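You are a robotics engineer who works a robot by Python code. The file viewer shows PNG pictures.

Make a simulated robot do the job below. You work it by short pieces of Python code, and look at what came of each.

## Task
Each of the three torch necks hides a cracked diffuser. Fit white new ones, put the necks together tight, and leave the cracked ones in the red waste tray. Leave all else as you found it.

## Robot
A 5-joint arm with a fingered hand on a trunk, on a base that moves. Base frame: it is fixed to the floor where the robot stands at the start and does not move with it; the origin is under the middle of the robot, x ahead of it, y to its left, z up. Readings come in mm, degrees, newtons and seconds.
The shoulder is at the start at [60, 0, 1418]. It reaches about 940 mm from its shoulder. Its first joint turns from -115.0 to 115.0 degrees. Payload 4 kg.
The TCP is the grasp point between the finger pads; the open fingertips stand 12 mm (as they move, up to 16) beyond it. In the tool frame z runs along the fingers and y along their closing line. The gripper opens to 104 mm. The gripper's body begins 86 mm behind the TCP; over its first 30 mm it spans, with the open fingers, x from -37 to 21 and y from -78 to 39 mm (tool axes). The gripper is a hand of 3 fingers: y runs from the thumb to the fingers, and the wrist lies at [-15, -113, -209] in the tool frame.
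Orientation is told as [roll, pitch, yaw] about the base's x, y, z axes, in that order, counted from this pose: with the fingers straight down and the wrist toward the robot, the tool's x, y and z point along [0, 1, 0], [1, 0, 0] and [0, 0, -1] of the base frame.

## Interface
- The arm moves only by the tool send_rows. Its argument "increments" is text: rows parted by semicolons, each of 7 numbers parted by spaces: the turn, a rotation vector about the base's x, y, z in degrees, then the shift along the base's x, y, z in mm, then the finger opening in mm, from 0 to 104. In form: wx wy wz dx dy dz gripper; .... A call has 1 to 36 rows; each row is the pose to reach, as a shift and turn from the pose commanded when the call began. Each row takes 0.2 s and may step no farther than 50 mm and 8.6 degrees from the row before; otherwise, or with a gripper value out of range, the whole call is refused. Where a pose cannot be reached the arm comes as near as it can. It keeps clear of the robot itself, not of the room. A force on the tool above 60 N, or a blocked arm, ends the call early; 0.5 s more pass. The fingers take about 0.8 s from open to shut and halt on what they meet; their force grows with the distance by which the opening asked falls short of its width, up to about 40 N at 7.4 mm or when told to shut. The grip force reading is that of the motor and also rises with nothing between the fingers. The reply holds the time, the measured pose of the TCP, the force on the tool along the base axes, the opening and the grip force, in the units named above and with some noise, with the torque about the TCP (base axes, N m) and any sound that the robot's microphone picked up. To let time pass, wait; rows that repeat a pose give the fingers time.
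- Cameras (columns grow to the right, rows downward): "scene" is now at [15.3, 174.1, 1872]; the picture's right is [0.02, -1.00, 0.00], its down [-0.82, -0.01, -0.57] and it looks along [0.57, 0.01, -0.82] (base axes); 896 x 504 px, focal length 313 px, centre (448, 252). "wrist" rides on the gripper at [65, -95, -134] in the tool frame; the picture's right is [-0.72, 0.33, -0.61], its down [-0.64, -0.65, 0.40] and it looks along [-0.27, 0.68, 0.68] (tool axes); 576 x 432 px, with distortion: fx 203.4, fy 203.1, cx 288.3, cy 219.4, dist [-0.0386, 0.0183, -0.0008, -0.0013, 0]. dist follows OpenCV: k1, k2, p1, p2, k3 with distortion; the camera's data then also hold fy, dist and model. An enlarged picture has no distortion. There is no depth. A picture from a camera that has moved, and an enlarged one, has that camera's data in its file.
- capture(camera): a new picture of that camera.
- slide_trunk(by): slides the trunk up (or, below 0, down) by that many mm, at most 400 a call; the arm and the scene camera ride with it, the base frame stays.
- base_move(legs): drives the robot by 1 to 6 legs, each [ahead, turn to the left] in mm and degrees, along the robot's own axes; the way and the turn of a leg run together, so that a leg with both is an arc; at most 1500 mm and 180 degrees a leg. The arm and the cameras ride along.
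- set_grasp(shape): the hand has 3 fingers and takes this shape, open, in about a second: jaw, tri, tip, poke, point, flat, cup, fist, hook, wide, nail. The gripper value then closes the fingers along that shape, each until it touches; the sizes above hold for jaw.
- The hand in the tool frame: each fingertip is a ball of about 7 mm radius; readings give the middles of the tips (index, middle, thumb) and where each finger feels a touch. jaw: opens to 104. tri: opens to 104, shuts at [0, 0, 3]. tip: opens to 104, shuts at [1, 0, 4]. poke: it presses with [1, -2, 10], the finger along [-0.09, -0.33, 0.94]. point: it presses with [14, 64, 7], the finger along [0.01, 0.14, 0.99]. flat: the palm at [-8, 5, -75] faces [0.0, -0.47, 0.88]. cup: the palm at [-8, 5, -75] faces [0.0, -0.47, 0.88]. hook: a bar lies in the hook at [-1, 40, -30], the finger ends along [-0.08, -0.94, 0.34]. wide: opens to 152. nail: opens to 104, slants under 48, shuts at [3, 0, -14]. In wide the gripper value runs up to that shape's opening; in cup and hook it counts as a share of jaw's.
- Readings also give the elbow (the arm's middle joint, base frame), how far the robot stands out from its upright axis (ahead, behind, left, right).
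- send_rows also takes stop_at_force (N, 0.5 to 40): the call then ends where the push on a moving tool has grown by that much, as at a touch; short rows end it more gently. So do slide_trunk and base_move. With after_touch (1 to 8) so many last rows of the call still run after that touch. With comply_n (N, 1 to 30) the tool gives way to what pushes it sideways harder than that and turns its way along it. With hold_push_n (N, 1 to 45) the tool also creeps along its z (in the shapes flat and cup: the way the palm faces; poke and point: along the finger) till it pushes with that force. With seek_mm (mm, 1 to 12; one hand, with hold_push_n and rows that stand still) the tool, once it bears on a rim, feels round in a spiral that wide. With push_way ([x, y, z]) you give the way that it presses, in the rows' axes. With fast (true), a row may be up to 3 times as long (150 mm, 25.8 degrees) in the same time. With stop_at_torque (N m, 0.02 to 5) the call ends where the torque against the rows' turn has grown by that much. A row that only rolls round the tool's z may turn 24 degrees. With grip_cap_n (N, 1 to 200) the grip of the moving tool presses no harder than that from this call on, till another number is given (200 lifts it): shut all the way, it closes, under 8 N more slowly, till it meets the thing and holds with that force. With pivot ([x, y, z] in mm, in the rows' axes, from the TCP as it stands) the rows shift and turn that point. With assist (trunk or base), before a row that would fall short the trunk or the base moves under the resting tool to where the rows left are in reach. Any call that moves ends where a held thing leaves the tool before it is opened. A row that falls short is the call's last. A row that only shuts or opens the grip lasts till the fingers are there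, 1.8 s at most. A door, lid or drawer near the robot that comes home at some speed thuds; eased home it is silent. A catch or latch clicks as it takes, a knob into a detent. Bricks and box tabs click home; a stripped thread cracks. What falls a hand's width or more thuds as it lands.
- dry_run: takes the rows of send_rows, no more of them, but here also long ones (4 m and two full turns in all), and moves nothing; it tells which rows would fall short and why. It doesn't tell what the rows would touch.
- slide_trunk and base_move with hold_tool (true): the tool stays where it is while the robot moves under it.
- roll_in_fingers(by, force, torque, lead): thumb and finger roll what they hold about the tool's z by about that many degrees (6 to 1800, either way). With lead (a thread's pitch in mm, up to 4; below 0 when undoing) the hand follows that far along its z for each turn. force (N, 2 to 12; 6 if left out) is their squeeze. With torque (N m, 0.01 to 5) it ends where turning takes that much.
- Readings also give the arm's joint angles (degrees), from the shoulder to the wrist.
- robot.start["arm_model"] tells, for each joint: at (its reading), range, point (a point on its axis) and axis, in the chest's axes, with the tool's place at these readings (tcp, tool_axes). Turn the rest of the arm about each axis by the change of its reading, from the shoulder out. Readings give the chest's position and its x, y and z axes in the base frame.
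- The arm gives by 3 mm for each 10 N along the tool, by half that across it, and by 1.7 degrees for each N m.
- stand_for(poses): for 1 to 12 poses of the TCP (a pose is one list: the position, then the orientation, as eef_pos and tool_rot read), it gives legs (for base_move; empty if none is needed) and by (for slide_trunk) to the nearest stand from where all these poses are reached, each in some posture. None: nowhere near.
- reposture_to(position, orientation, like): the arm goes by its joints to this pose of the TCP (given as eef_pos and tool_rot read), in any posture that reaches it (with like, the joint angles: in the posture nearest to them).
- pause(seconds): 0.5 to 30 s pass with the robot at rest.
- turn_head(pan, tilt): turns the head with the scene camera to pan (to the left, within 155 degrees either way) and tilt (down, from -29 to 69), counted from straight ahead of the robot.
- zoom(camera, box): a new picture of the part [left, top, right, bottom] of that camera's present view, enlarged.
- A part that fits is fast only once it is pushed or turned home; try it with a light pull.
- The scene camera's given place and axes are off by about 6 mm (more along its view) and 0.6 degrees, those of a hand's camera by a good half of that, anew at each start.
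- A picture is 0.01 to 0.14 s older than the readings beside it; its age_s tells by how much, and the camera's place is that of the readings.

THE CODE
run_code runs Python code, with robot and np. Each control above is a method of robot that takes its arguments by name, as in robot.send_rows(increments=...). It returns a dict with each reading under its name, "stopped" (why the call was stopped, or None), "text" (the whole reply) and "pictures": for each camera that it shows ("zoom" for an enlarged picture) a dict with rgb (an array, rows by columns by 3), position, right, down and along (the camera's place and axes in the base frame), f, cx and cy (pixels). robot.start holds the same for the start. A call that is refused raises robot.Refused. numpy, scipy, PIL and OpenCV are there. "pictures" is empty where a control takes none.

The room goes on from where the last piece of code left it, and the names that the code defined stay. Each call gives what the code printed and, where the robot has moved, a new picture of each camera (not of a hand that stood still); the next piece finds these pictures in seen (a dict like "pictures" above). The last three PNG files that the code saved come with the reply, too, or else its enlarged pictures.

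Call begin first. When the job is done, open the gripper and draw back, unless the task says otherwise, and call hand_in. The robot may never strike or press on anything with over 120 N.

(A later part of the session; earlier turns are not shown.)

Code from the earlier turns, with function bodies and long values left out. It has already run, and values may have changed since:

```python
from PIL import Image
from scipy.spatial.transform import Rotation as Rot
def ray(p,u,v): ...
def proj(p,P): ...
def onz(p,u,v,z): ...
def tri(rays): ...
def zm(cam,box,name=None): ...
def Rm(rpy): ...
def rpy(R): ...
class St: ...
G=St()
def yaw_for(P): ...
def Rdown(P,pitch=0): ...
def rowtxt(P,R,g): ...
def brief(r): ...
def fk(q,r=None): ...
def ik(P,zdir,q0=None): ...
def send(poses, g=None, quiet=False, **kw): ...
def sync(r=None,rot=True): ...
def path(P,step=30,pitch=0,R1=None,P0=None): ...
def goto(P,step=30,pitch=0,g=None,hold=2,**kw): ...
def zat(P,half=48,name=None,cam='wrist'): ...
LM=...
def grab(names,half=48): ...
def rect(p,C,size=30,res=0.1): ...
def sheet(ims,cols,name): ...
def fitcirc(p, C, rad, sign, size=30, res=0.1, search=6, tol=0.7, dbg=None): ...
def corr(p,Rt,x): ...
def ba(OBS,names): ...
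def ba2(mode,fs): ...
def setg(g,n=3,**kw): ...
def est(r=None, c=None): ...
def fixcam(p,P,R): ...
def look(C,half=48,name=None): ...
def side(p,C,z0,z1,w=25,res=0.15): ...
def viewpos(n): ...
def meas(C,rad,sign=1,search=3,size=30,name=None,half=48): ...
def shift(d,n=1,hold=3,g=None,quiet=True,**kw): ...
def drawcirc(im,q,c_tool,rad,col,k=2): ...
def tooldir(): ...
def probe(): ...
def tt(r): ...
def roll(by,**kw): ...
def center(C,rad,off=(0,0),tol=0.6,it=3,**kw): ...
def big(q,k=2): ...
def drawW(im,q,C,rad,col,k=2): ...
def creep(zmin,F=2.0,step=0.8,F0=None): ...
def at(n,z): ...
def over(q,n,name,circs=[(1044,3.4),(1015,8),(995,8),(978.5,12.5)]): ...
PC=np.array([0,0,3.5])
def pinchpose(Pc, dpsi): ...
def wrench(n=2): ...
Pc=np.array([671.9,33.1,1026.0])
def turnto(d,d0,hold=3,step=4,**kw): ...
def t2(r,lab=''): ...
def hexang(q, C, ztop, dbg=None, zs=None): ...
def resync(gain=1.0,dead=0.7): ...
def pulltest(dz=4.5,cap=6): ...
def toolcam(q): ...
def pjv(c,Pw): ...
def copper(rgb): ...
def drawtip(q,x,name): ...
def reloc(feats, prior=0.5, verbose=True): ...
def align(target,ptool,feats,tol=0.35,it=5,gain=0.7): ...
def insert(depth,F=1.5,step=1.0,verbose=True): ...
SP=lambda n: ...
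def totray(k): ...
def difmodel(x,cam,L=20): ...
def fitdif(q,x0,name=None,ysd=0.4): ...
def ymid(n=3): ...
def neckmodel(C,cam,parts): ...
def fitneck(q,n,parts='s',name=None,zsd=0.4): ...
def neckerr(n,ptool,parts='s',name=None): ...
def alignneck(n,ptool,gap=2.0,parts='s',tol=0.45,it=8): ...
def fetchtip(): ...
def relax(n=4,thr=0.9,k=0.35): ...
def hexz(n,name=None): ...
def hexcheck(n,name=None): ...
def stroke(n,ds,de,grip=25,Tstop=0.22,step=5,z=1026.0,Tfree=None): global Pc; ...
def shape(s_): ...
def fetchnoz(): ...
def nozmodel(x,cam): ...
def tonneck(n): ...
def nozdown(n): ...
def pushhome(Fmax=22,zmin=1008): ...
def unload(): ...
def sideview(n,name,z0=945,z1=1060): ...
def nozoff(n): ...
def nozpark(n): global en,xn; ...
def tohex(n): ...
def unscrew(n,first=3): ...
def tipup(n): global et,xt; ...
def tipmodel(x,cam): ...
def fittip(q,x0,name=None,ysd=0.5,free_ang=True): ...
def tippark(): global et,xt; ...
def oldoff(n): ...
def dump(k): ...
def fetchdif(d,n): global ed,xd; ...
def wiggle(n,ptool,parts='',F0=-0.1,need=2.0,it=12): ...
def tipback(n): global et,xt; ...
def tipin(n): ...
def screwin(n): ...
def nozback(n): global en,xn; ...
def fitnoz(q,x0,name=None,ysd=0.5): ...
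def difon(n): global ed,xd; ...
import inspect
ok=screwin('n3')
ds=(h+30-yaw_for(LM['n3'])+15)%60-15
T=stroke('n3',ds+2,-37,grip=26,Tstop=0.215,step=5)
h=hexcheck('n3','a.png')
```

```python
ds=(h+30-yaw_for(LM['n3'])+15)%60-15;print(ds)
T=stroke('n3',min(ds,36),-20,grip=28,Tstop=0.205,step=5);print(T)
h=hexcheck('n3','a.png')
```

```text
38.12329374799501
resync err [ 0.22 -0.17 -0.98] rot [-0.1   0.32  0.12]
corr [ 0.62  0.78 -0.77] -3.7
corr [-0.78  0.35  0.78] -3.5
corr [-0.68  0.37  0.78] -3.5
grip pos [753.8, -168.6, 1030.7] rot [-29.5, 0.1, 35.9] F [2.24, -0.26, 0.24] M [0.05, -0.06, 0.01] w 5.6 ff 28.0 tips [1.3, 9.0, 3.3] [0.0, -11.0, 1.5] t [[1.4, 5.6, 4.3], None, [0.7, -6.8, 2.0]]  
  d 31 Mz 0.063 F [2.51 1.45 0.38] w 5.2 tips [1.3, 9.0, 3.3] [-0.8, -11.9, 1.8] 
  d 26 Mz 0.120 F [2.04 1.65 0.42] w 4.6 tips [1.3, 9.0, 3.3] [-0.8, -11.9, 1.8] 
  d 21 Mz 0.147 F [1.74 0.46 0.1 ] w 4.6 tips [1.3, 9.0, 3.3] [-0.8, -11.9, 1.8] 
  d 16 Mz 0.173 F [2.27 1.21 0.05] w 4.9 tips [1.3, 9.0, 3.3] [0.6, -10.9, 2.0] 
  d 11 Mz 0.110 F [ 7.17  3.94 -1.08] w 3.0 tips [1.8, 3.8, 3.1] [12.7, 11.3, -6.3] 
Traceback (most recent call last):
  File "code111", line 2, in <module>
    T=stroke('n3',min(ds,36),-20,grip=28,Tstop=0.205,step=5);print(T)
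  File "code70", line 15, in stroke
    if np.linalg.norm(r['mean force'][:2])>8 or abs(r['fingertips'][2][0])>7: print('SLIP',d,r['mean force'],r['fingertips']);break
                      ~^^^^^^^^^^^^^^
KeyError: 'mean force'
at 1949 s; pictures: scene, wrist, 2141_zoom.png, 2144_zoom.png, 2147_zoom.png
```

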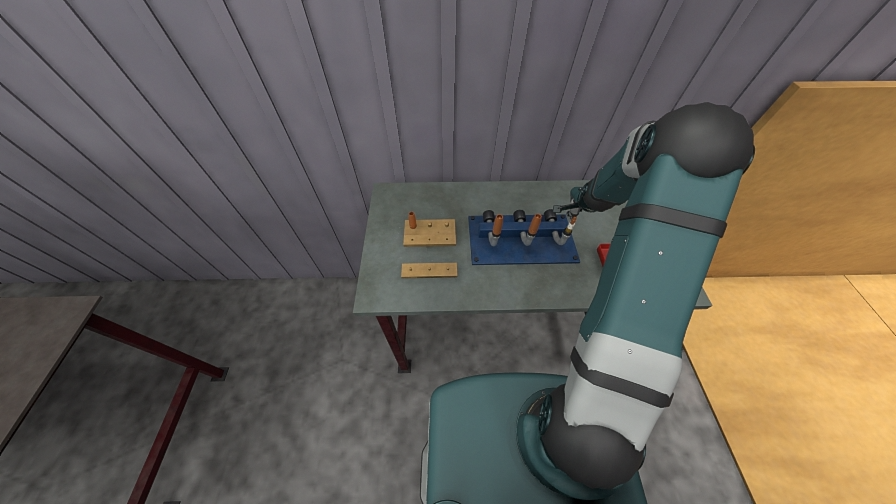

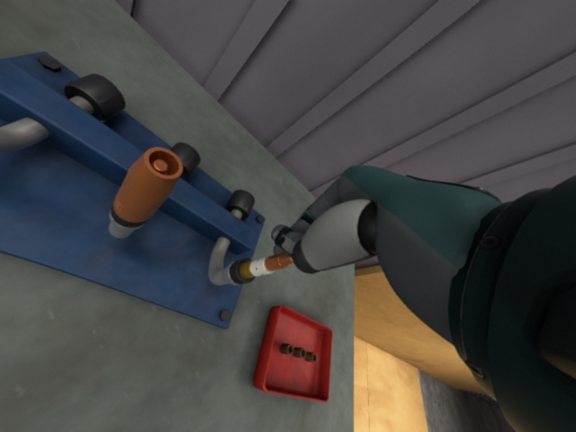

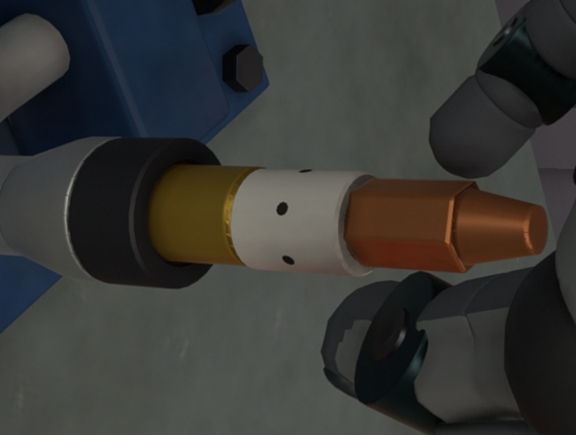

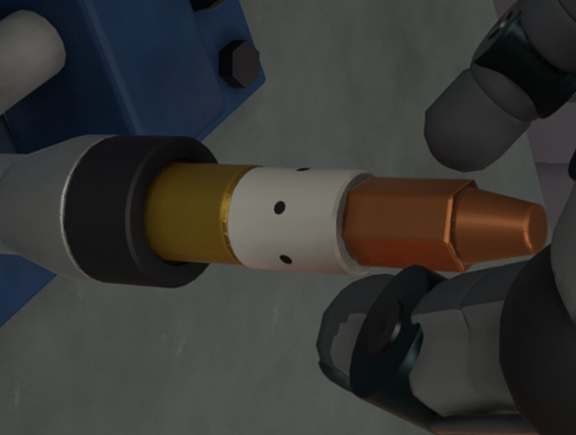

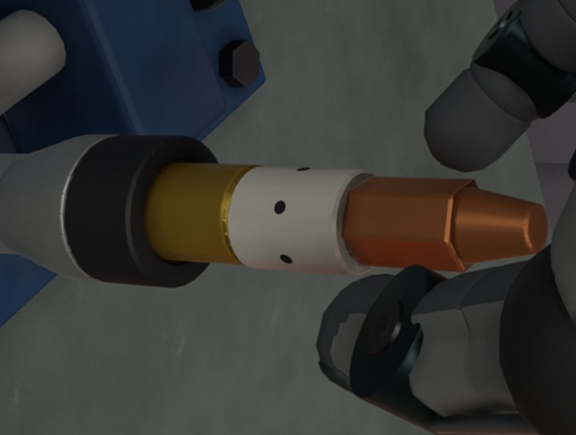

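```python
print(G.r['text'][:900])
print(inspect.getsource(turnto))
r=setg(24,quiet=True);tt(r)
r=turnto(0,6,step=6);tt(r)
h=hexcheck('n3','a.png')
```

```text
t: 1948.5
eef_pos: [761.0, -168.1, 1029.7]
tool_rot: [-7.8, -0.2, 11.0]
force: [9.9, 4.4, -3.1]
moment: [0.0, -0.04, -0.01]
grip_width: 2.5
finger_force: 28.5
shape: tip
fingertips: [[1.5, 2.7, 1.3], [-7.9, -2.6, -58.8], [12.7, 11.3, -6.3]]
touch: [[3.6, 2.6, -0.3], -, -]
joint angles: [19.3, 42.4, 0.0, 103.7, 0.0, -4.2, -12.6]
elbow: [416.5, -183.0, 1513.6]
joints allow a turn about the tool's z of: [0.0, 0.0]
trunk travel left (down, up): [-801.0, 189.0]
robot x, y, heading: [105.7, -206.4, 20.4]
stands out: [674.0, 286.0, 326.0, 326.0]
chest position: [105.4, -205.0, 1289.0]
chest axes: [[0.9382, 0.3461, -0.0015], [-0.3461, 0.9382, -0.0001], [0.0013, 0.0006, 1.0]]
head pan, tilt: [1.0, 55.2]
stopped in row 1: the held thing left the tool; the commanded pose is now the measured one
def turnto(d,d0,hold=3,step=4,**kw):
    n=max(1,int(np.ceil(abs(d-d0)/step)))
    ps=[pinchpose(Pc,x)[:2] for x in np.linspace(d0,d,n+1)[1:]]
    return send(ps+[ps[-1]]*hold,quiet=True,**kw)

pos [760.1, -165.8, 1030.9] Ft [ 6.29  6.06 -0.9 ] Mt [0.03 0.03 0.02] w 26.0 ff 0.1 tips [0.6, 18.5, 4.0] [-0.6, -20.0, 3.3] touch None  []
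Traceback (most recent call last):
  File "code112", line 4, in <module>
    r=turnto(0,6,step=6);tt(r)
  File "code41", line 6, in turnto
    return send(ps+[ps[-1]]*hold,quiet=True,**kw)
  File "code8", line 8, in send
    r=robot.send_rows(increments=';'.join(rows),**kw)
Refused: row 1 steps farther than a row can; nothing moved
at 1952 s; pictures: scene, wrist
```

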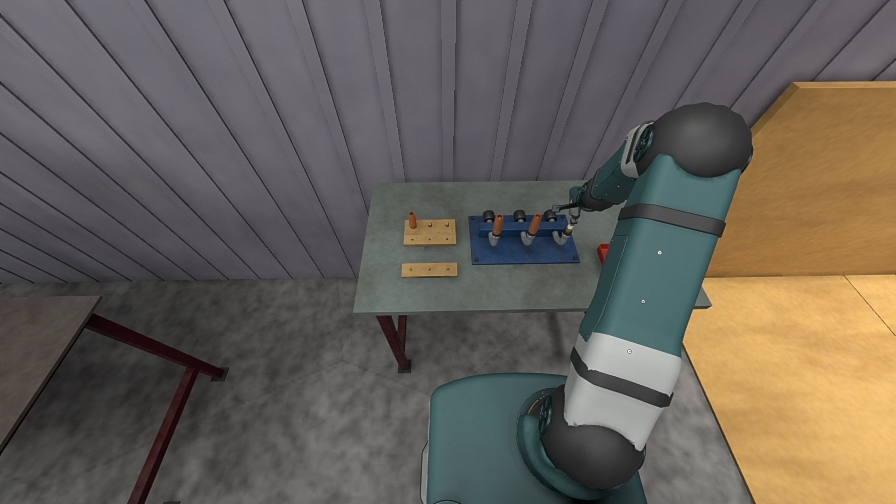

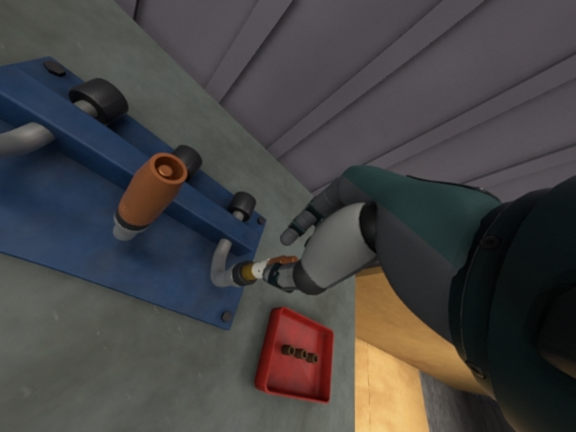

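```python
print(G.P,Rot.from_matrix(G.R).as_euler('xyz',degrees=True))
r=setg(40,quiet=True);tt(r)
print(pinchpose(Pc,11)[0])
```

```text
[ 761.  -168.1 1029.7] [179.8    7.8  100.97]
pos [759.3, -167.4, 1030.0] Ft [ 0.06 -0.28  0.22] Mt [-0.    0.01 -0.01] w 40.3 ff 0.1 tips [-0.4, 27.0, 3.7] [0.1, -27.7, 2.7] touch None  []
[ 753.71 -171.03 1029.47]
at 1954 s; pictures: scene, wrist
```

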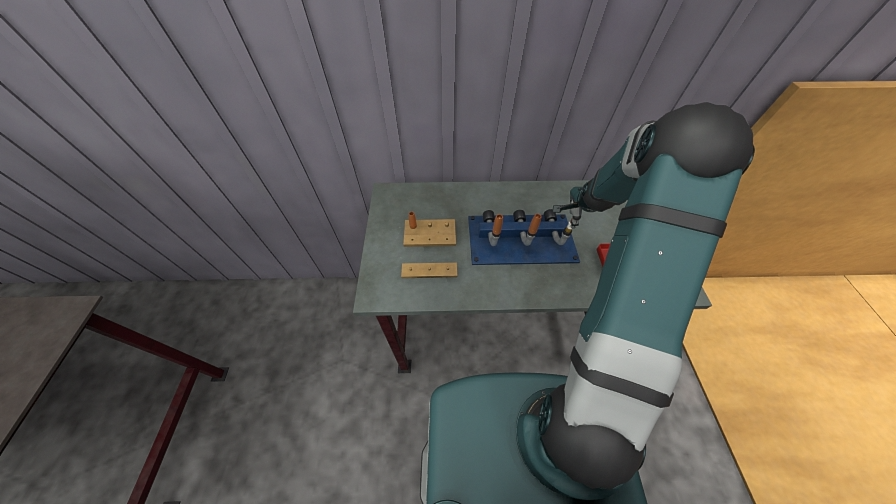

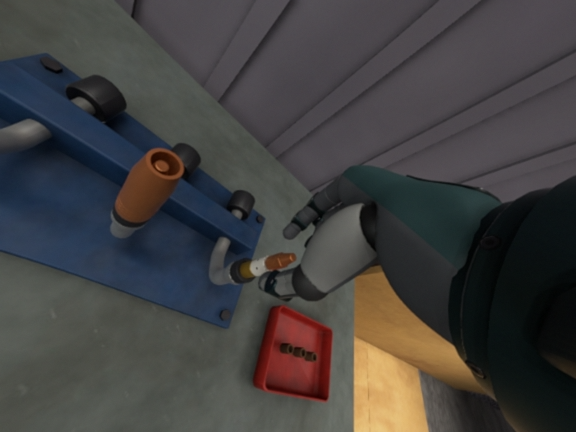

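```python
r=turnto(11,11);tt(r)
r=turnto(0,11,step=4);tt(r);resync();r=turnto(0,0);r=setg(26,quiet=True);tt(r)
h=hexcheck('n3','a.png')
```

```text
pos [749.6, -171.4, 1030.3] Ft [0.28 0.   0.03] Mt [-0.02  0.02  0.  ] w 40.3 ff 0.1 tips [-0.4, 27.0, 3.7] [0.1, -27.7, 2.7] touch None  []
pos [749.7, -171.8, 1030.8] Ft [0.3  0.01 0.21] Mt [-0.01 -0.04 -0.03] w 40.3 ff 0.1 tips [-0.4, 27.0, 3.7] [0.1, -27.7, 2.7] touch None  []
resync err [-3.85 -0.21  1.66] rot [-0.11  0.18  0.16]
pos [754.4, -172.4, 1029.3] Ft [ 0.01  0.18 -0.21] Mt [-0.01  0.01  0.  ] w 23.9 ff 0.0 tips [-0.3, 18.7, 4.1] [0.4, -21.5, 3.8] touch None  []
hex [   0.04    9.     -0.2     0.6  1032.8 ]
at 1959 s; pictures: scene, wrist, a.png
```

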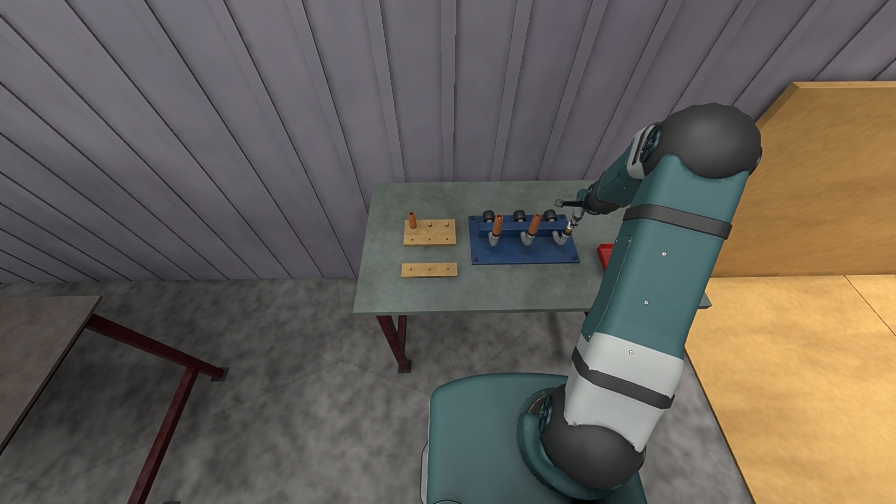

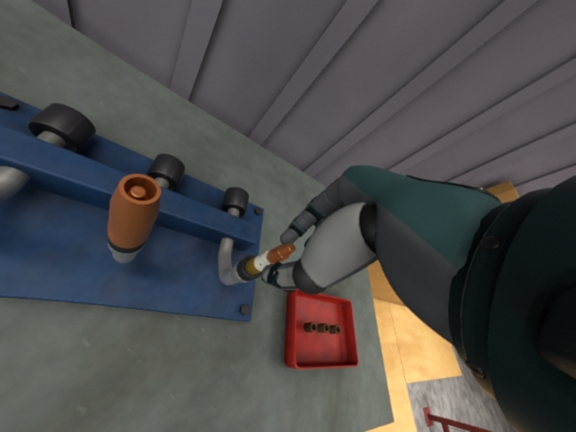

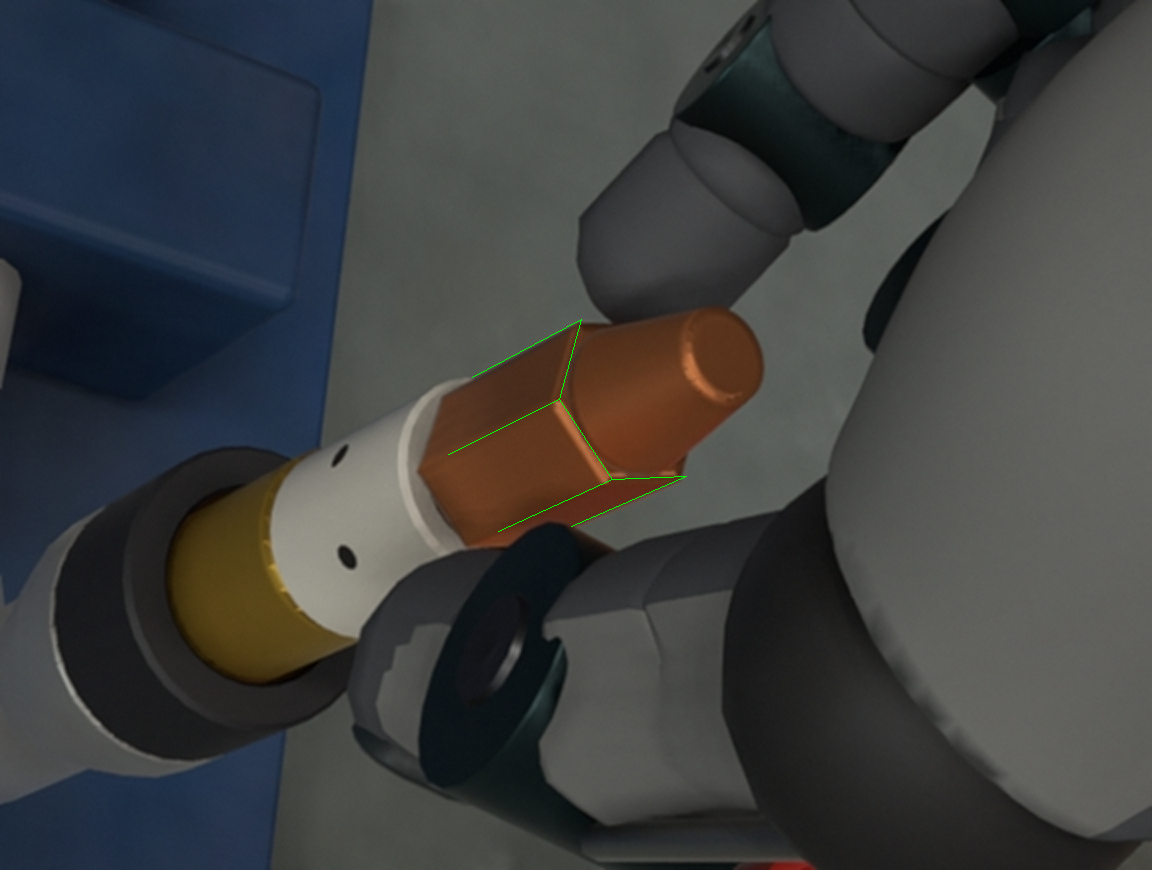

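```python
def stroke2(n,ds,de,grip=28,Tstop=0.21,step=4,z=1026.0,Fy0=-1.5):
    global Pc
    Pc=at(n,z);sg=np.sign(de-ds)
    r=setg(24,quiet=True);r=turnto(0,0);resync()
    r=turnto(ds,0,step=6)
    for i in range(3):
        q=look(at(n,1000),48);x,f=fitneck(q,n,'');e=Pc+x*[1,1,0]-(q['P']+q['R']@(PC+[0.2,-0.7,0]));print('corr',e,'%.1f'%f)
        if np.linalg.norm(e[:2])<0.9 and abs(e[2])<1.5: break
        G.P=G.P-np.clip(e,-2,2)*0.6;r=turnto(ds,ds)
    r=setg(0,n=4,grip_cap_n=8,quiet=True);r=setg(0,n=3,grip_cap_n=grip,quiet=True);t2(r,'grip')
    d=ds;Tm=0;slip=False
    while sg*(de-d)>0.01:
        F=np.array(G.r['mean force']);Ft=G.R.T@F
        dy=np.clip((Ft[1]-Fy0)*0.2,-0.7,0.7)
        G.P=G.P-G.R[:,1]*dy
        dn=d+sg*min(step,abs(de-d));r=turnto(dn,d)
        if r['stopped']: print('STOP',r['stopped']);slip=True;break
        d=dn;M1=np.array(r['moment'])
        if np.linalg.norm(r['mean force'][:2])>8 or abs(r['fingertips'][2][0])>7: print('SLIP',d,r['mean force'],r['fingertips']);slip=True;break
        F,M=wrench(2);Mz=(2*M[2]+M1[2])/3;r=G.r
        if abs(r['fingertips'][2][0])>7: print('SLIP',d,F,r['fingertips']);slip=True;break
        print('  d %.0f Mz %.3f'%(d,Mz),'Ft',G.R.T@F,'w',r['grip_width'],'tips',r['fingertips'][0],r['fingertips'][2],'touch',r['touch'],r.get('heard',''))
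        Tm=max(Tm,-sg*Mz)
        if -sg*Mz>Tstop: break
    r=setg(38 if slip else 24,quiet=True)
    if slip: r=turnto(d,d);resync()
    r=turnto(0,d,step=5);resync();r=turnto(0,0);r=setg(26,quiet=True)
    return Tm
T=stroke2('n3',37,-10,grip=28,Tstop=0.205,step=4);print(T)
h=hexcheck('n3','a.png')
```

```text
resync err [ 0.21 -1.01 -0.6 ] rot [-0.19  0.18  0.13]
corr [-0.49 -0.13 -0.12] -3.7
grip pos [754.6, -170.4, 1028.7] rot [-30.6, 0.1, 37.0] F [-0.65, -0.87, -0.16] M [0.04, -0.05, 0.03] w 4.5 ff 28.4 tips [1.7, 8.7, 4.5] [0.2, -10.7, 3.0] t [[1.3, 5.8, 3.9], None, [0.1, -6.0, 3.5]]  
  d 33 Mz 0.027 Ft [ 0.01 -1.84  0.26] w 3.9 tips [1.7, 8.7, 4.5] [0.2, -10.7, 3.0] touch [[1.1, 5.2, 3.5], None, [-0.4, -5.4, 2.9]] 
  d 29 Mz 0.063 Ft [-0.52 -1.76  0.09] w 3.8 tips [1.7, 8.7, 4.5] [-1.2, -10.6, 2.9] touch [[0.8, 5.3, 3.9], None, [0.5, -7.0, 2.5]] 
  d 25 Mz 0.103 Ft [-1.75 -1.21  2.34] w 3.8 tips [1.7, 8.7, 4.5] [-0.9, -10.6, 2.7] touch [[-0.5, 5.0, 3.9], None, [-1.0, -6.4, 2.7]] 
  d 21 Mz 0.123 Ft [-1.52 -1.49  0.67] w 3.8 tips [1.7, 8.7, 4.5] [-1.0, -10.7, 2.8] touch [[-0.3, 5.0, 4.4], None, [-0.4, -7.4, 3.2]] 
  d 17 Mz 0.123 Ft [-0.26 -0.73  2.14] w 3.8 tips [1.7, 8.7, 4.5] [-1.0, -10.7, 2.8] touch [[-0.3, 4.5, 4.4], None, [1.1, -7.5, 2.6]] 
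  d 13 Mz 0.127 Ft [-0.88 -0.82  2.22] w 3.8 tips [1.7, 8.7, 4.5] [0.0, -11.4, 2.9] touch [[-0.5, 4.1, 4.3], None, [0.9, -6.4, 3.5]] 
  d 9 Mz 0.177 Ft [-0.93 -0.58  0.29] w 3.8 tips [1.7, 8.7, 4.5] [0.0, -11.4, 2.9] touch [[0.3, 5.7, 3.7], None, [1.3, -7.2, 3.0]] 
  d 5 Mz 0.163 Ft [-1.97 -2.54 -0.79] w 3.8 tips [1.7, 8.7, 4.5] [0.0, -11.4, 2.9] touch [[-0.4, 5.0, 4.1], None, [1.0, -7.1, 2.5]] 
  d 1 Mz 0.177 Ft [-3.   -2.17 -0.44] w 3.8 tips [1.7, 8.7, 4.5] [0.0, -11.4, 2.9] touch [[0.4, 4.9, 4.2], None, [1.2, -7.1, 3.4]] 
  d -3 Mz 0.217 Ft [-1.53 -1.66  0.15] w 3.8 tips [1.7, 8.7, 4.5] [1.4, -10.7, 3.0] touch [[0.2, 6.0, 3.8], None, [2.5, -7.0, 3.6]] 
resync err [ 0.48  0.67 -0.9 ] rot [0.08 0.01 0.04]
0.21666666666666667
hex [   0.05   43.      0.      0.   1032.8 ]
at 1989 s; pictures: scene, wrist, a.png
```

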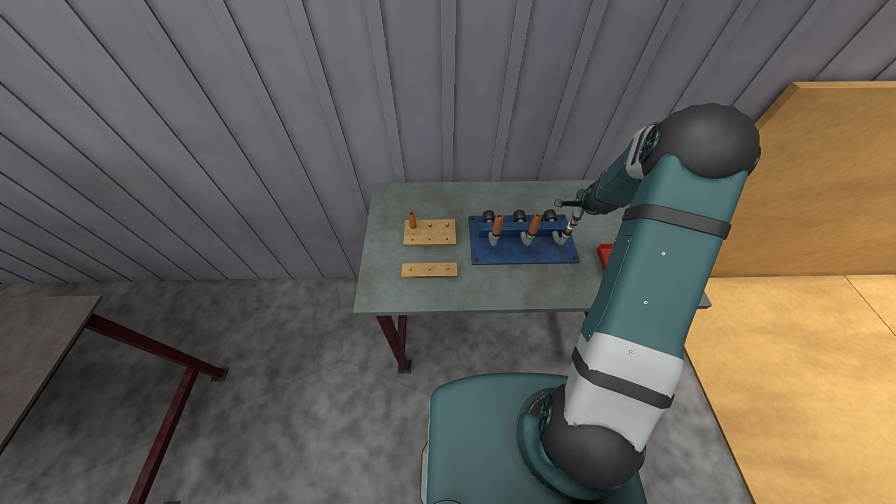

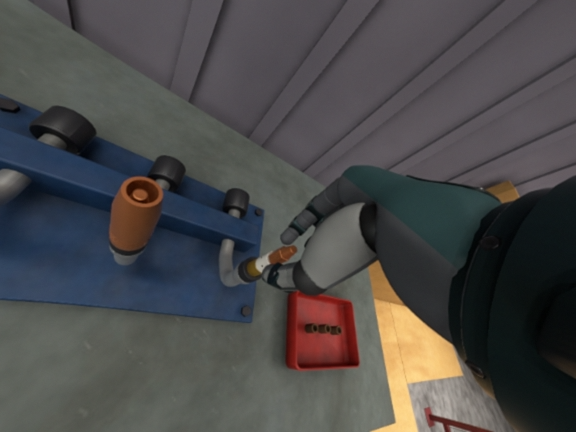

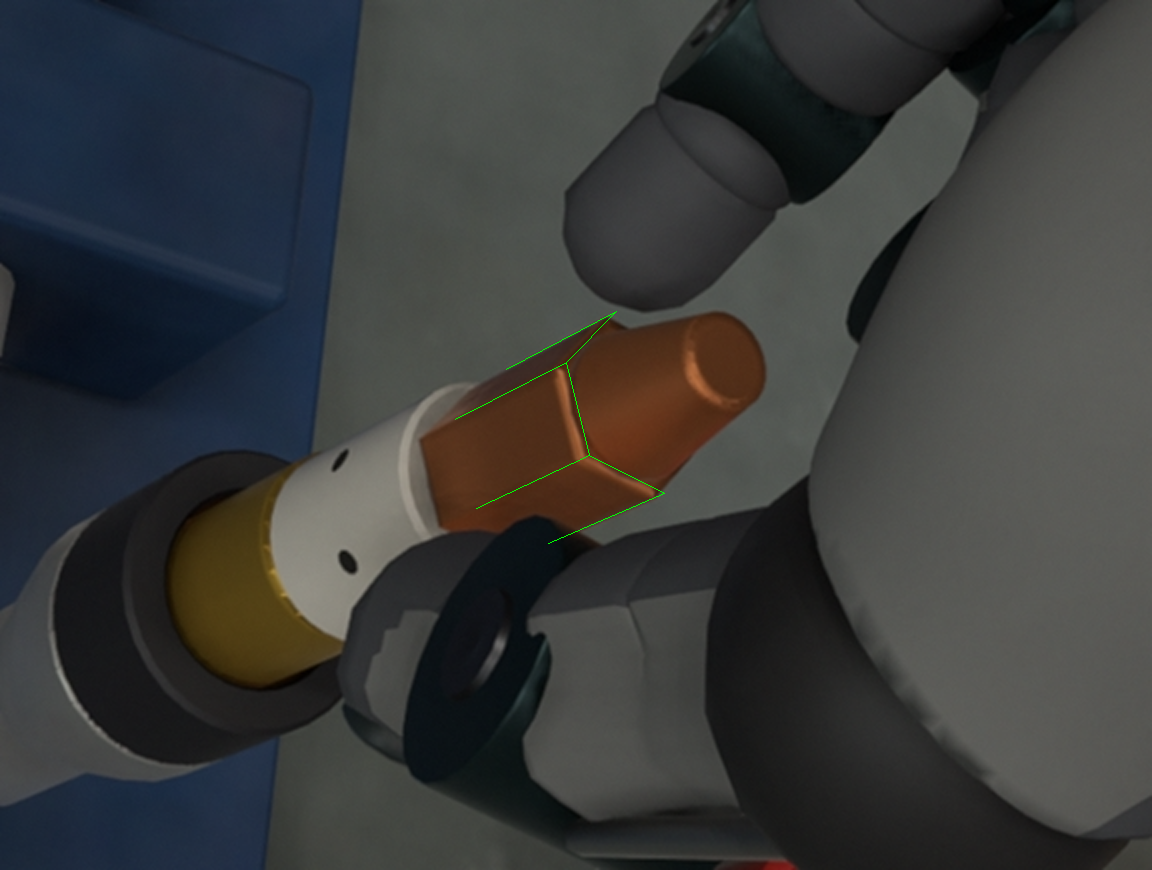

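```python
nozback('n3')
```

```text
meas [679.62 327.12 933.4 ] r 7.37 n 57 tool [-0.62 -2.35 11.06] P [680.91 329.19 944.46] rpy [ 0.01  0.05 43.38]
meas [679.67 327.33 933.4 ] r 7.38 n 58 tool [ 0.29  0.3  11.28] P [679.64 326.93 944.68] rpy [-0.09  0.04 43.38]
pos [679.8, 327.4, 903.3] Ft [0.22 0.14 0.6 ] Mt [-0.02 -0.01 -0.02] w 44.9 ff 0.2 tips [8.7, 29.7, 4.1] [-0.3, -30.6, 2.6] touch None  []
pos [680.1, 327.6, 902.8] Ft [-0.23  1.41 -0.17] Mt [-0.01  0.01 -0.02] w 17.6 ff 11.1 tips [9.1, 13.5, 5.1] [0.5, -17.5, 2.0] touch [[5.5, 9.5, 4.1], [-4.9, 11.8, 4.6], [1.0, -11.1, 1.8]]  []
pos [678.2, 326.6, 937.0] Ft [-0.14 -0.13  1.34] Mt [-0.01 -0.01  0.02] w 17.6 ff 11.5 tips [8.5, 12.5, 3.8] [0.5, -17.5, 2.0] touch [[6.2, 9.5, 3.9], [-5.3, 12.4, 4.8], [0.9, -10.3, 1.0]]  []
pos [753.8, -170.2, 1094.9] Ft [0.02 0.02 0.93] Mt [ 0.    0.01 -0.  ] w 17.2 ff 11.3 tips [9.0, 12.7, 4.2] [0.5, -17.5, 2.0] touch [[5.4, 9.5, 3.8], [-4.9, 12.3, 4.0], [1.3, -11.2, 2.9]]  []
touch centre [0.63 0.03]
noz [-0.21  0.08  1.8  -1.65  0.68] score -7.1 bottom [ 0.23  1.13 38.38] top [ -0.59  -0.85 -30.18]
  neck off [-0.46 -0.27 -0.  ] sc -3.6 err [ -1.3   -1.44 -40.86] P [ 753.63 -170.54 1094.25]
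pos [753.6, -172.4, 1074.8] Ft [-0.08 -0.04  1.04] Mt [-0.01 -0.01 -0.02] w 17.0 ff 11.1 tips [8.6, 14.4, 4.7] [0.4, -15.7, 1.5] touch [[6.2, 10.1, 3.3], [-4.8, 12.4, 4.0], [1.0, -10.7, 1.4]]  []
  neck off [ 0.24 -1.2   0.01] sc -3.9 err [ -0.58  -0.29 -21.24] P [ 753.63 -172.59 1074.64]
pos [754.0, -172.4, 1057.7] Ft [0.32 0.19 1.33] Mt [-0.   -0.01 -0.01] w 16.5 ff 10.8 tips [8.6, 14.4, 4.7] [0.4, -15.7, 1.5] touch [[5.9, 10.2, 4.2], [-5.2, 11.6, 4.9], [0.8, -10.7, 2.5]]  []
  neck off [ 0.74 -0.79  0.  ] sc -3.9 err [-0.85  0.12 -4.88] P [ 754.35 -172.63 1058.27]
  neck off [-0.67  0.08  0.01] sc -4.0 err [-0.88  0.32 -2.8 ] P [ 753.   -171.96 1056.19]
  neck off [-0.35 -0.72 -0.01] sc -3.8 err [ 0.29  0.29 -3.22] P [ 752.16 -172.71 1056.6 ]
[(1052.8, [0.7, -0.2, 0.3]), (1052.2, [-0.2, -0.2, -2.3]), (1048.9, [0.4, 0.0, 0.2]), (1048.2, [-0.2, -0.1, 0.1]), (1046.7, [0.5, 0.1, 0.3]), (1044.2, [-0.1, -0.1, 0.2]), (1041.9, [0.3, 0.1, 0.2]), (1040.5, [-0.1, -0.3, 0.3]), (1037.3, [-0.2, 0.5, 0.2]), (1034.4, [-0.4, 0.2, 0.2]), (1033.2, [-0.4, -0.1, 0.1]), (1030.5, [0.3, 0.4, 0.0]), (1031.3, [0.2, 1.1, -0.6]), (1028.8, [0.2, 0.8, -1.5]), (1027.0, [0.3, 0.7, -3.7])]
pos [752.5, -171.1, 1027.0] Ft [ 0.22  0.79 -2.68] Mt [-0.06  0.05 -0.02] w 16.7 ff 11.3 tips [8.7, 13.3, 4.1] [-0.3, -16.3, 2.1] touch [[5.5, 9.9, 4.0], [-5.7, 11.3, 4.1], [0.0, -10.0, 2.4]]  []
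bottom z 989.1237710932983
at 2041 s; pictures: scene, wrist, c.png, b.png, a.png
```

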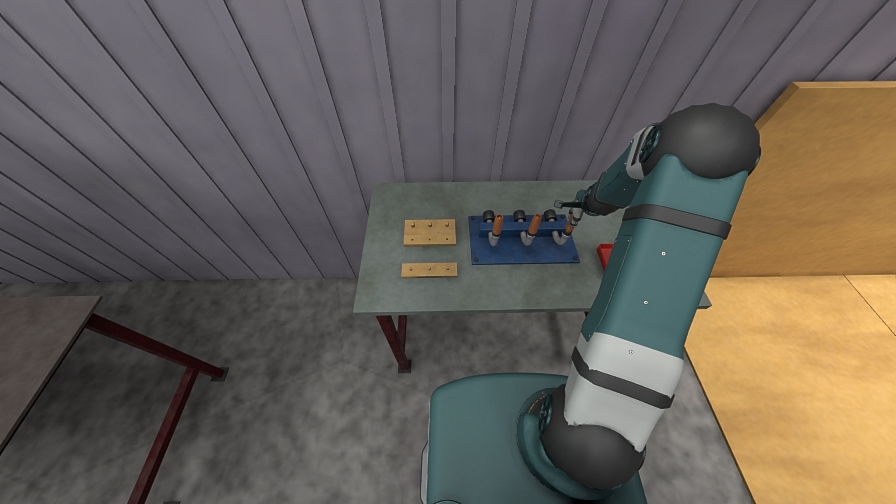

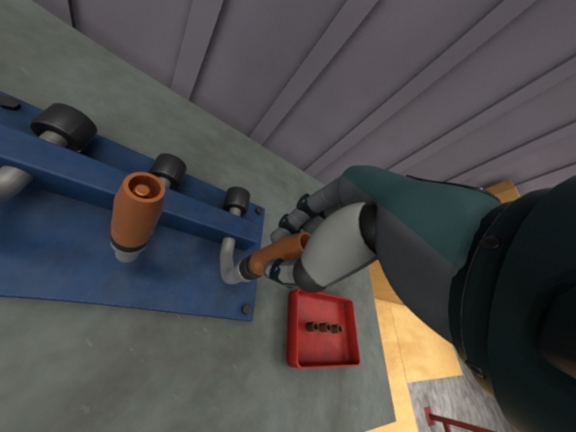

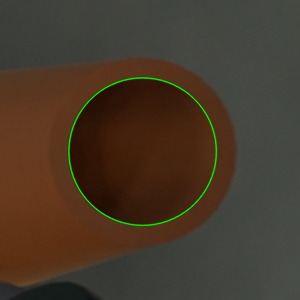

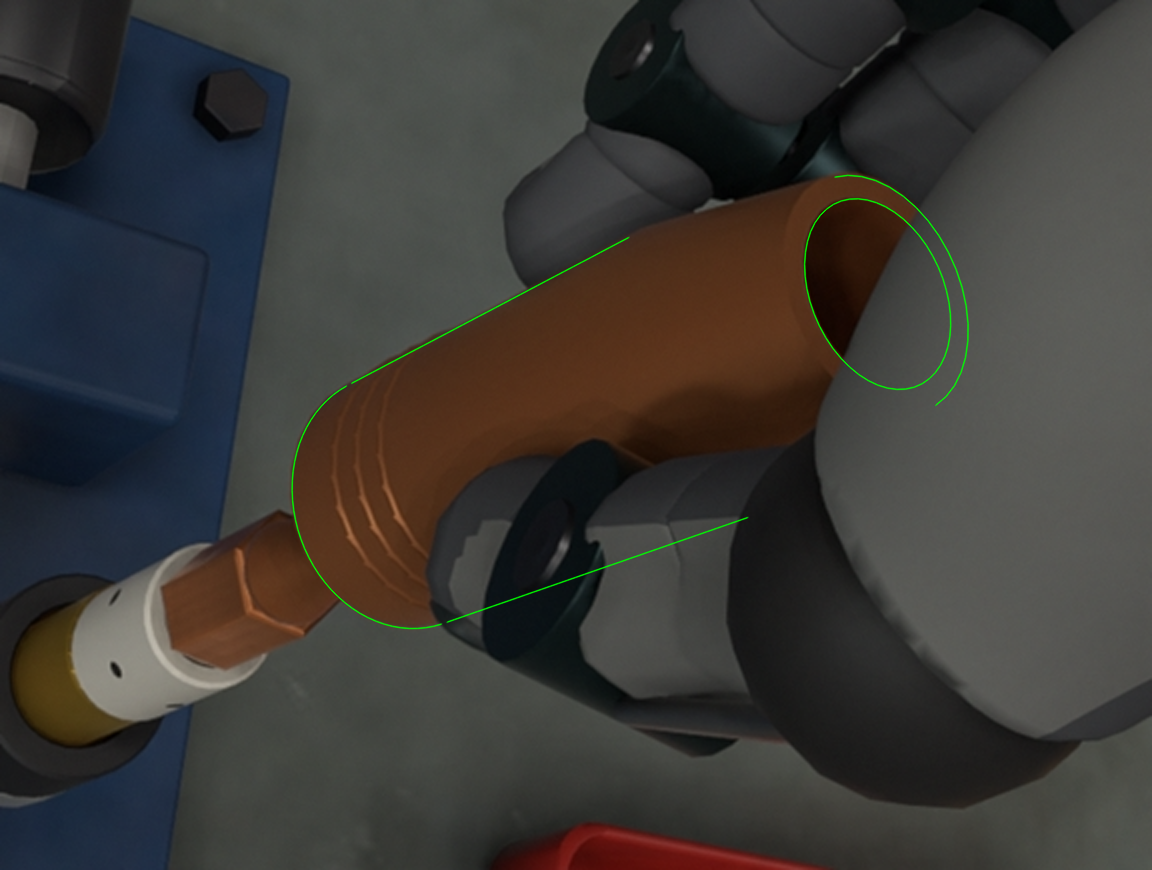

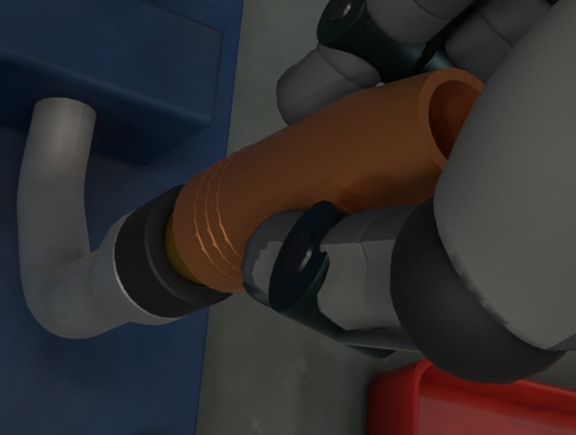

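```python
relax(3,1.0); r=setg(0,n=3,grip_cap_n=22); r=pushhome(Fmax=19,zmin=1003)
q=look(G.P-[0,0,15],56,'a.png')
```

```text
relaxed F [0.65 0.04 2.63]
t 2045.3 pos [752.8, -171.1, 1026.8] rot [0.0, 0.1, 0.0] F [1.1, 0.3, 2.0] M [-0.03, -0.06, 0.03] w 14.8 ff 21.7  
   > mean force: [0.79, 0.15, 2.58]
   > touch: [[7.4, 9.3, 4.8], [-4.8, 12.5, 4.8], [1.2, -10.7, 2.2]]
   > joints allow a turn about the tool's z of: [0.0, 0.0]
1024.1 [753.0, -170.9, 1026.7] [0.94, 0.25, 4.36] 14.7 [0.8, -15.6, 1.7] 
1022.6 [752.9, -172.0, 1024.1] [1.0, -0.06, 2.53] 14.8 [0.8, -15.6, 1.7] 
1021.1 [753.0, -172.0, 1023.7] [0.75, -0.01, 4.69] 14.8 [0.8, -15.6, 1.7] 
1019.6 [752.8, -171.6, 1022.8] [1.61, 0.46, 6.19] 14.8 [0.8, -15.6, 1.7] 
1018.1 [753.1, -171.5, 1022.6] [0.94, -0.05, 6.73] 14.9 [0.8, -15.6, 1.7] 
1016.6 [753.8, -171.1, 1021.7] [0.26, 0.1, 9.94] 14.9 [0.8, -15.6, 1.7] 
1015.1 [754.0, -171.0, 1021.3] [0.1, 0.14, 10.62] 14.9 [0.8, -15.6, 1.7] 
1013.6 [753.7, -170.4, 1020.5] [0.45, 0.07, 12.37] 14.9 [0.8, -15.6, 1.7] 
1012.1 [753.5, -170.3, 1020.0] [0.68, 0.38, 14.35] 15.1 [0.8, -15.6, 1.7] 
1010.6 [752.5, -171.4, 1017.3] [1.19, 0.46, 10.73] 15.1 [0.8, -15.6, 1.7] snap
1009.1 [752.2, -170.5, 1015.7] [0.44, 0.05, 11.71] 15.1 [0.8, -15.6, 1.7] 
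1007.6 [752.2, -170.5, 1015.5] [0.71, 0.09, 14.15] 15.1 [0.8, -15.6, 1.7] 
1006.1 [752.5, -170.5, 1015.2] [-1.12, -0.42, 15.92] 15.2 [0.8, -15.6, 1.7] 
1004.6 [754.2, -170.4, 1014.8] [-0.27, 0.38, 19.29] 15.0 [0.8, -15.6, 1.7]
at 2058 s; pictures: scene, wrist, a.png
```

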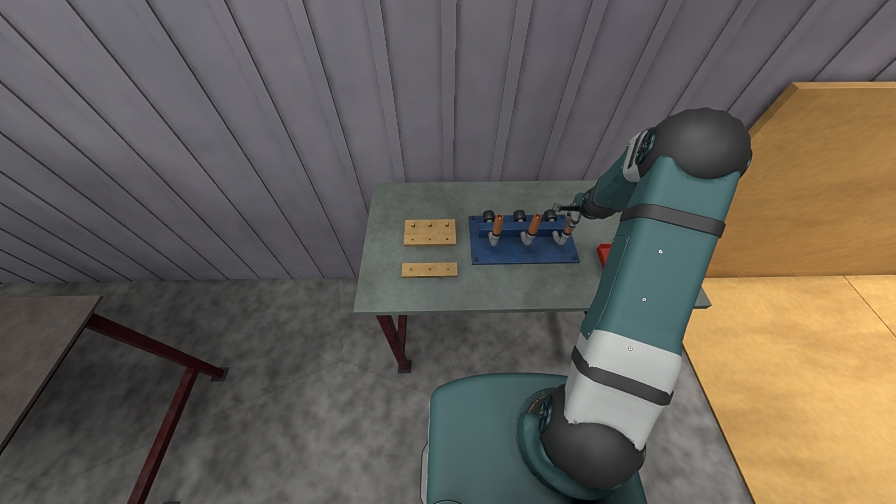

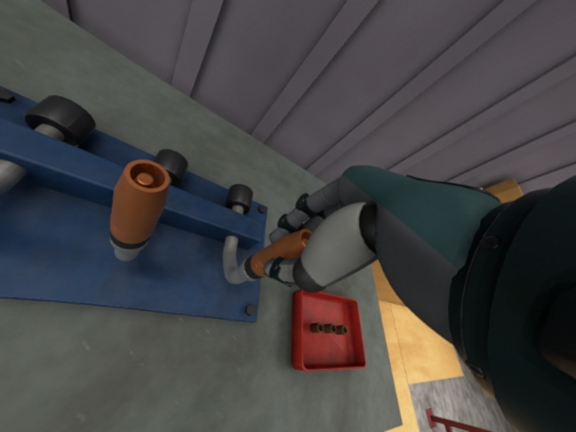

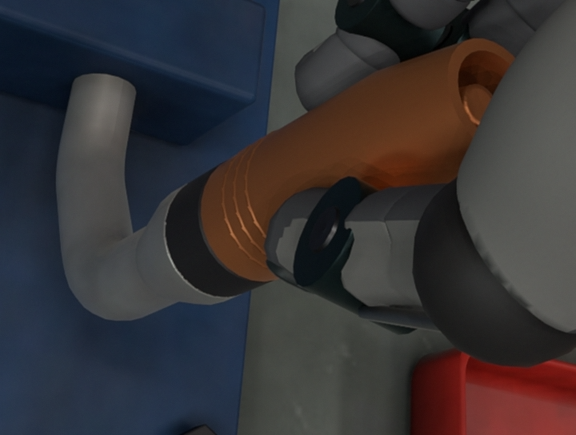

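```python
unload()
ims=[sideview(n,'t.png') for n in ['n3','n2','n1']]
print([i.shape for i in ims])
Image.fromarray(np.hstack(ims[::-1])).save('a.png')
```

```text
pos [754.2, -170.5, 1016.1] Ft [ 1.64  2.01 -0.73] Mt [-0.06  0.   -0.  ] w 14.1 ff 22.0 tips [10.8, 13.4, 3.5] [2.3, -14.8, 1.8] touch [[7.6, 10.6, 3.7], [-6.2, 10.9, 5.8], [1.4, -10.0, 1.3]]  []
pos [752.5, -170.9, 1016.7] Ft [-0.08  0.04 -0.16] Mt [ 0.02 -0.01 -0.01] w 44.9 ff 0.1 tips [9.2, 29.9, 2.6] [0.1, -30.5, 3.4] touch None  []
resync err [-0.91  0.2   0.22] rot [-0.04  0.2   0.08]
[(767, 334, 3), (767, 334, 3), (767, 334, 3)]
at 2085 s; pictures: scene, wrist, t.png, a.png
```

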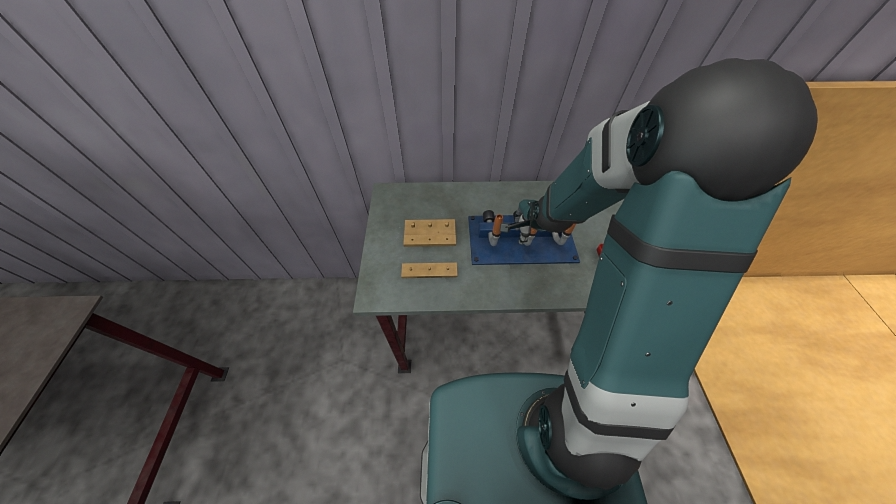

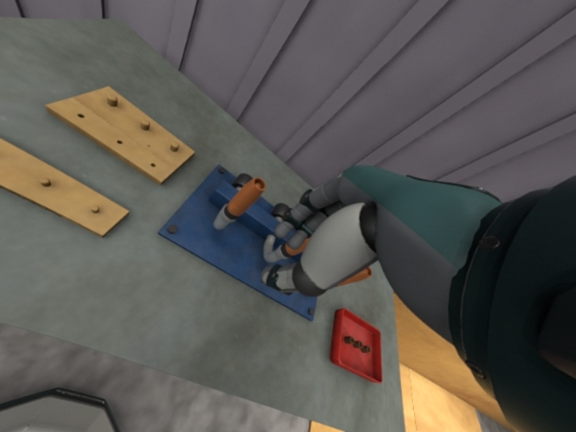

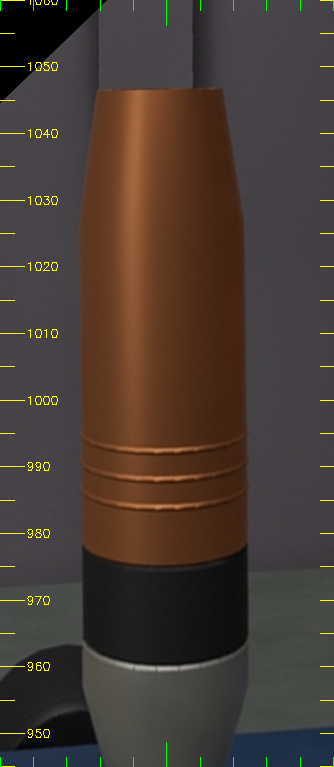

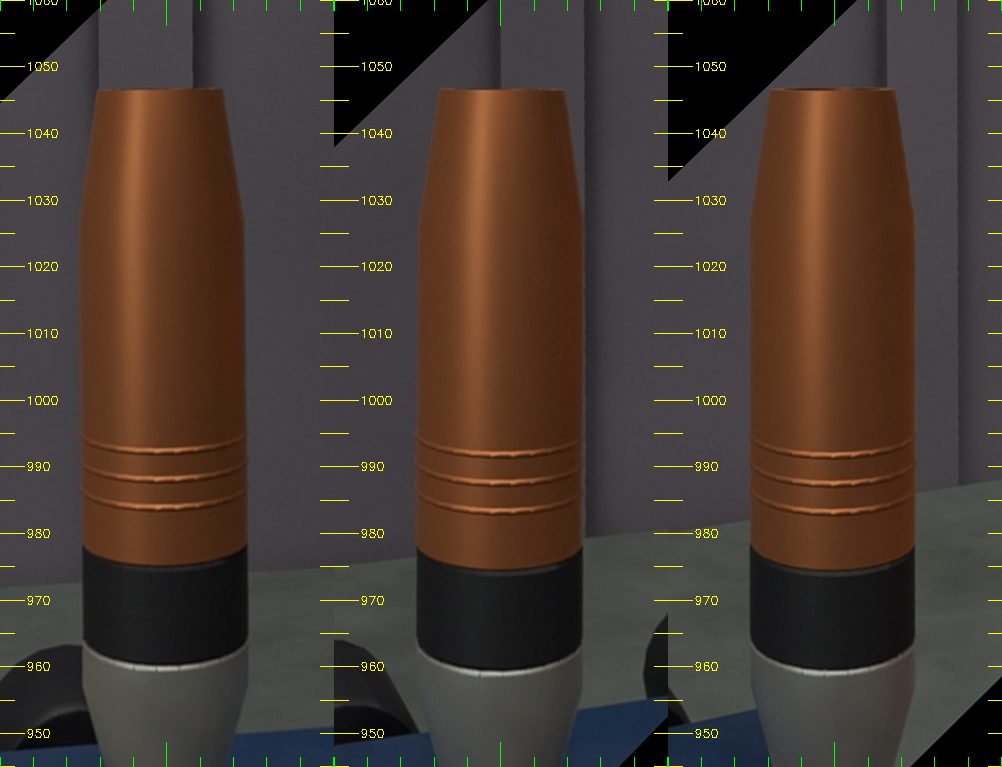

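```python
r=goto([G.P[0],G.P[1],1130],quiet=True)
r=goto([700,-250,1130],quiet=True,hold=4)
q=look(np.array([801,-392,870.]),60,'a.png')
r=goto([560,-420,1160],g=60,quiet=True,hold=4);tt(r)
robot.zoom(camera='scene',box=[340,160,720,374])
```

```text
pos [560.6, -420.4, 1159.6] Ft [-0.12 -0.22 -0.02] Mt [ 0.01 -0.01 -0.02] w 59.8 ff 0.1 tips [8.5, 37.1, 3.9] [-0.4, -37.2, 2.9] touch None  []
at 2091 s; pictures: scene, wrist, a.png
```

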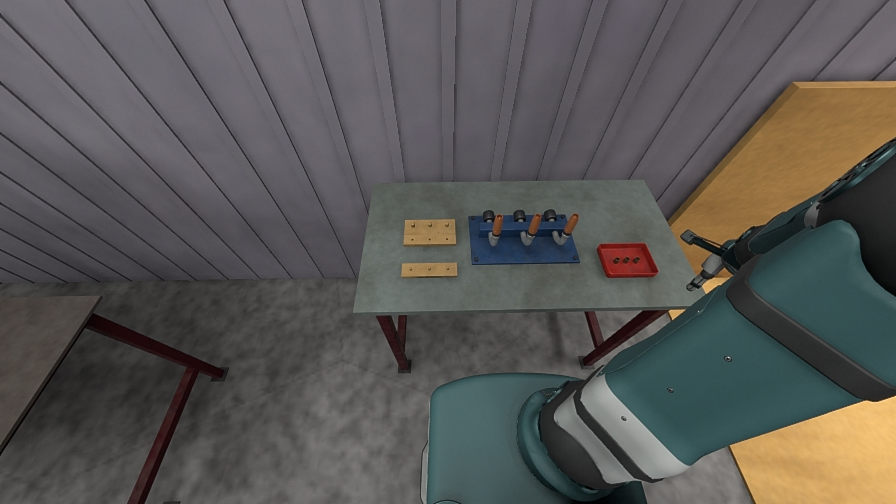

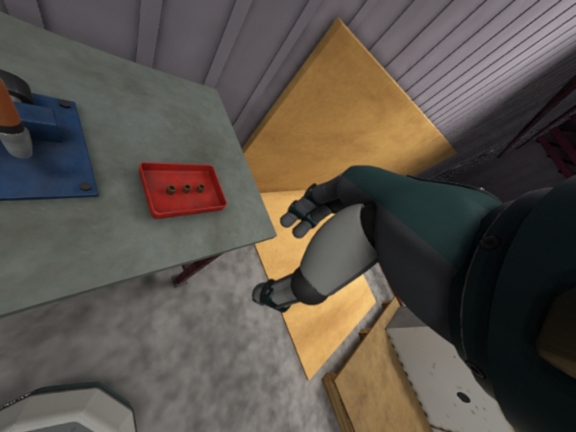

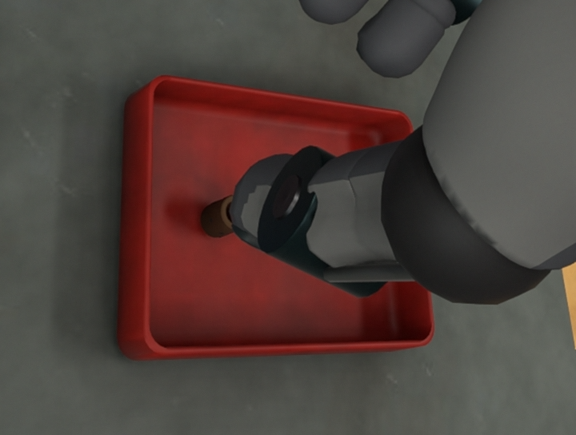

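```python
a=robot.zoom(camera='wrist',box=[125,145,245,235]);b=robot.zoom(camera='scene',box=[370,170,690,350])
```

```text
at 2091 s; pictures: 2348_zoom.png, 2349_zoom.png
```

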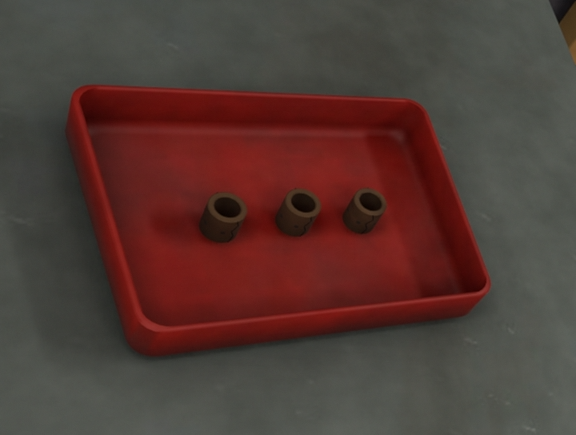

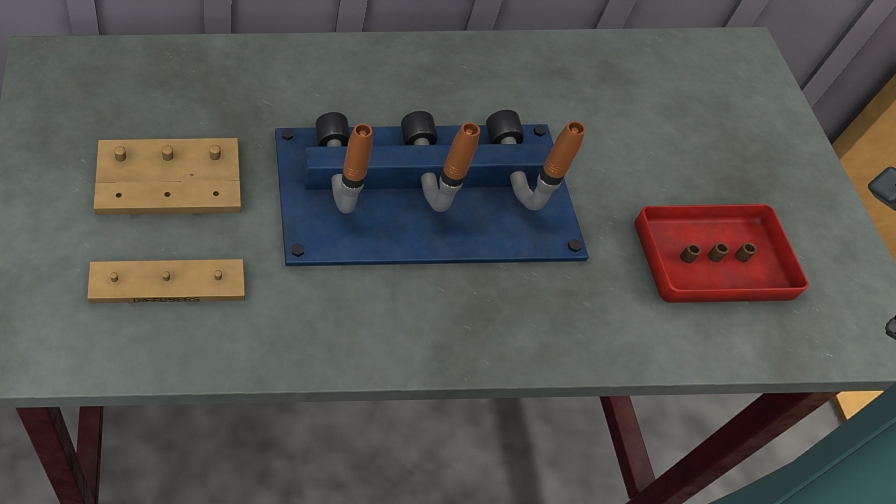

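Request:
hand_in()

```text
Handed in.
```

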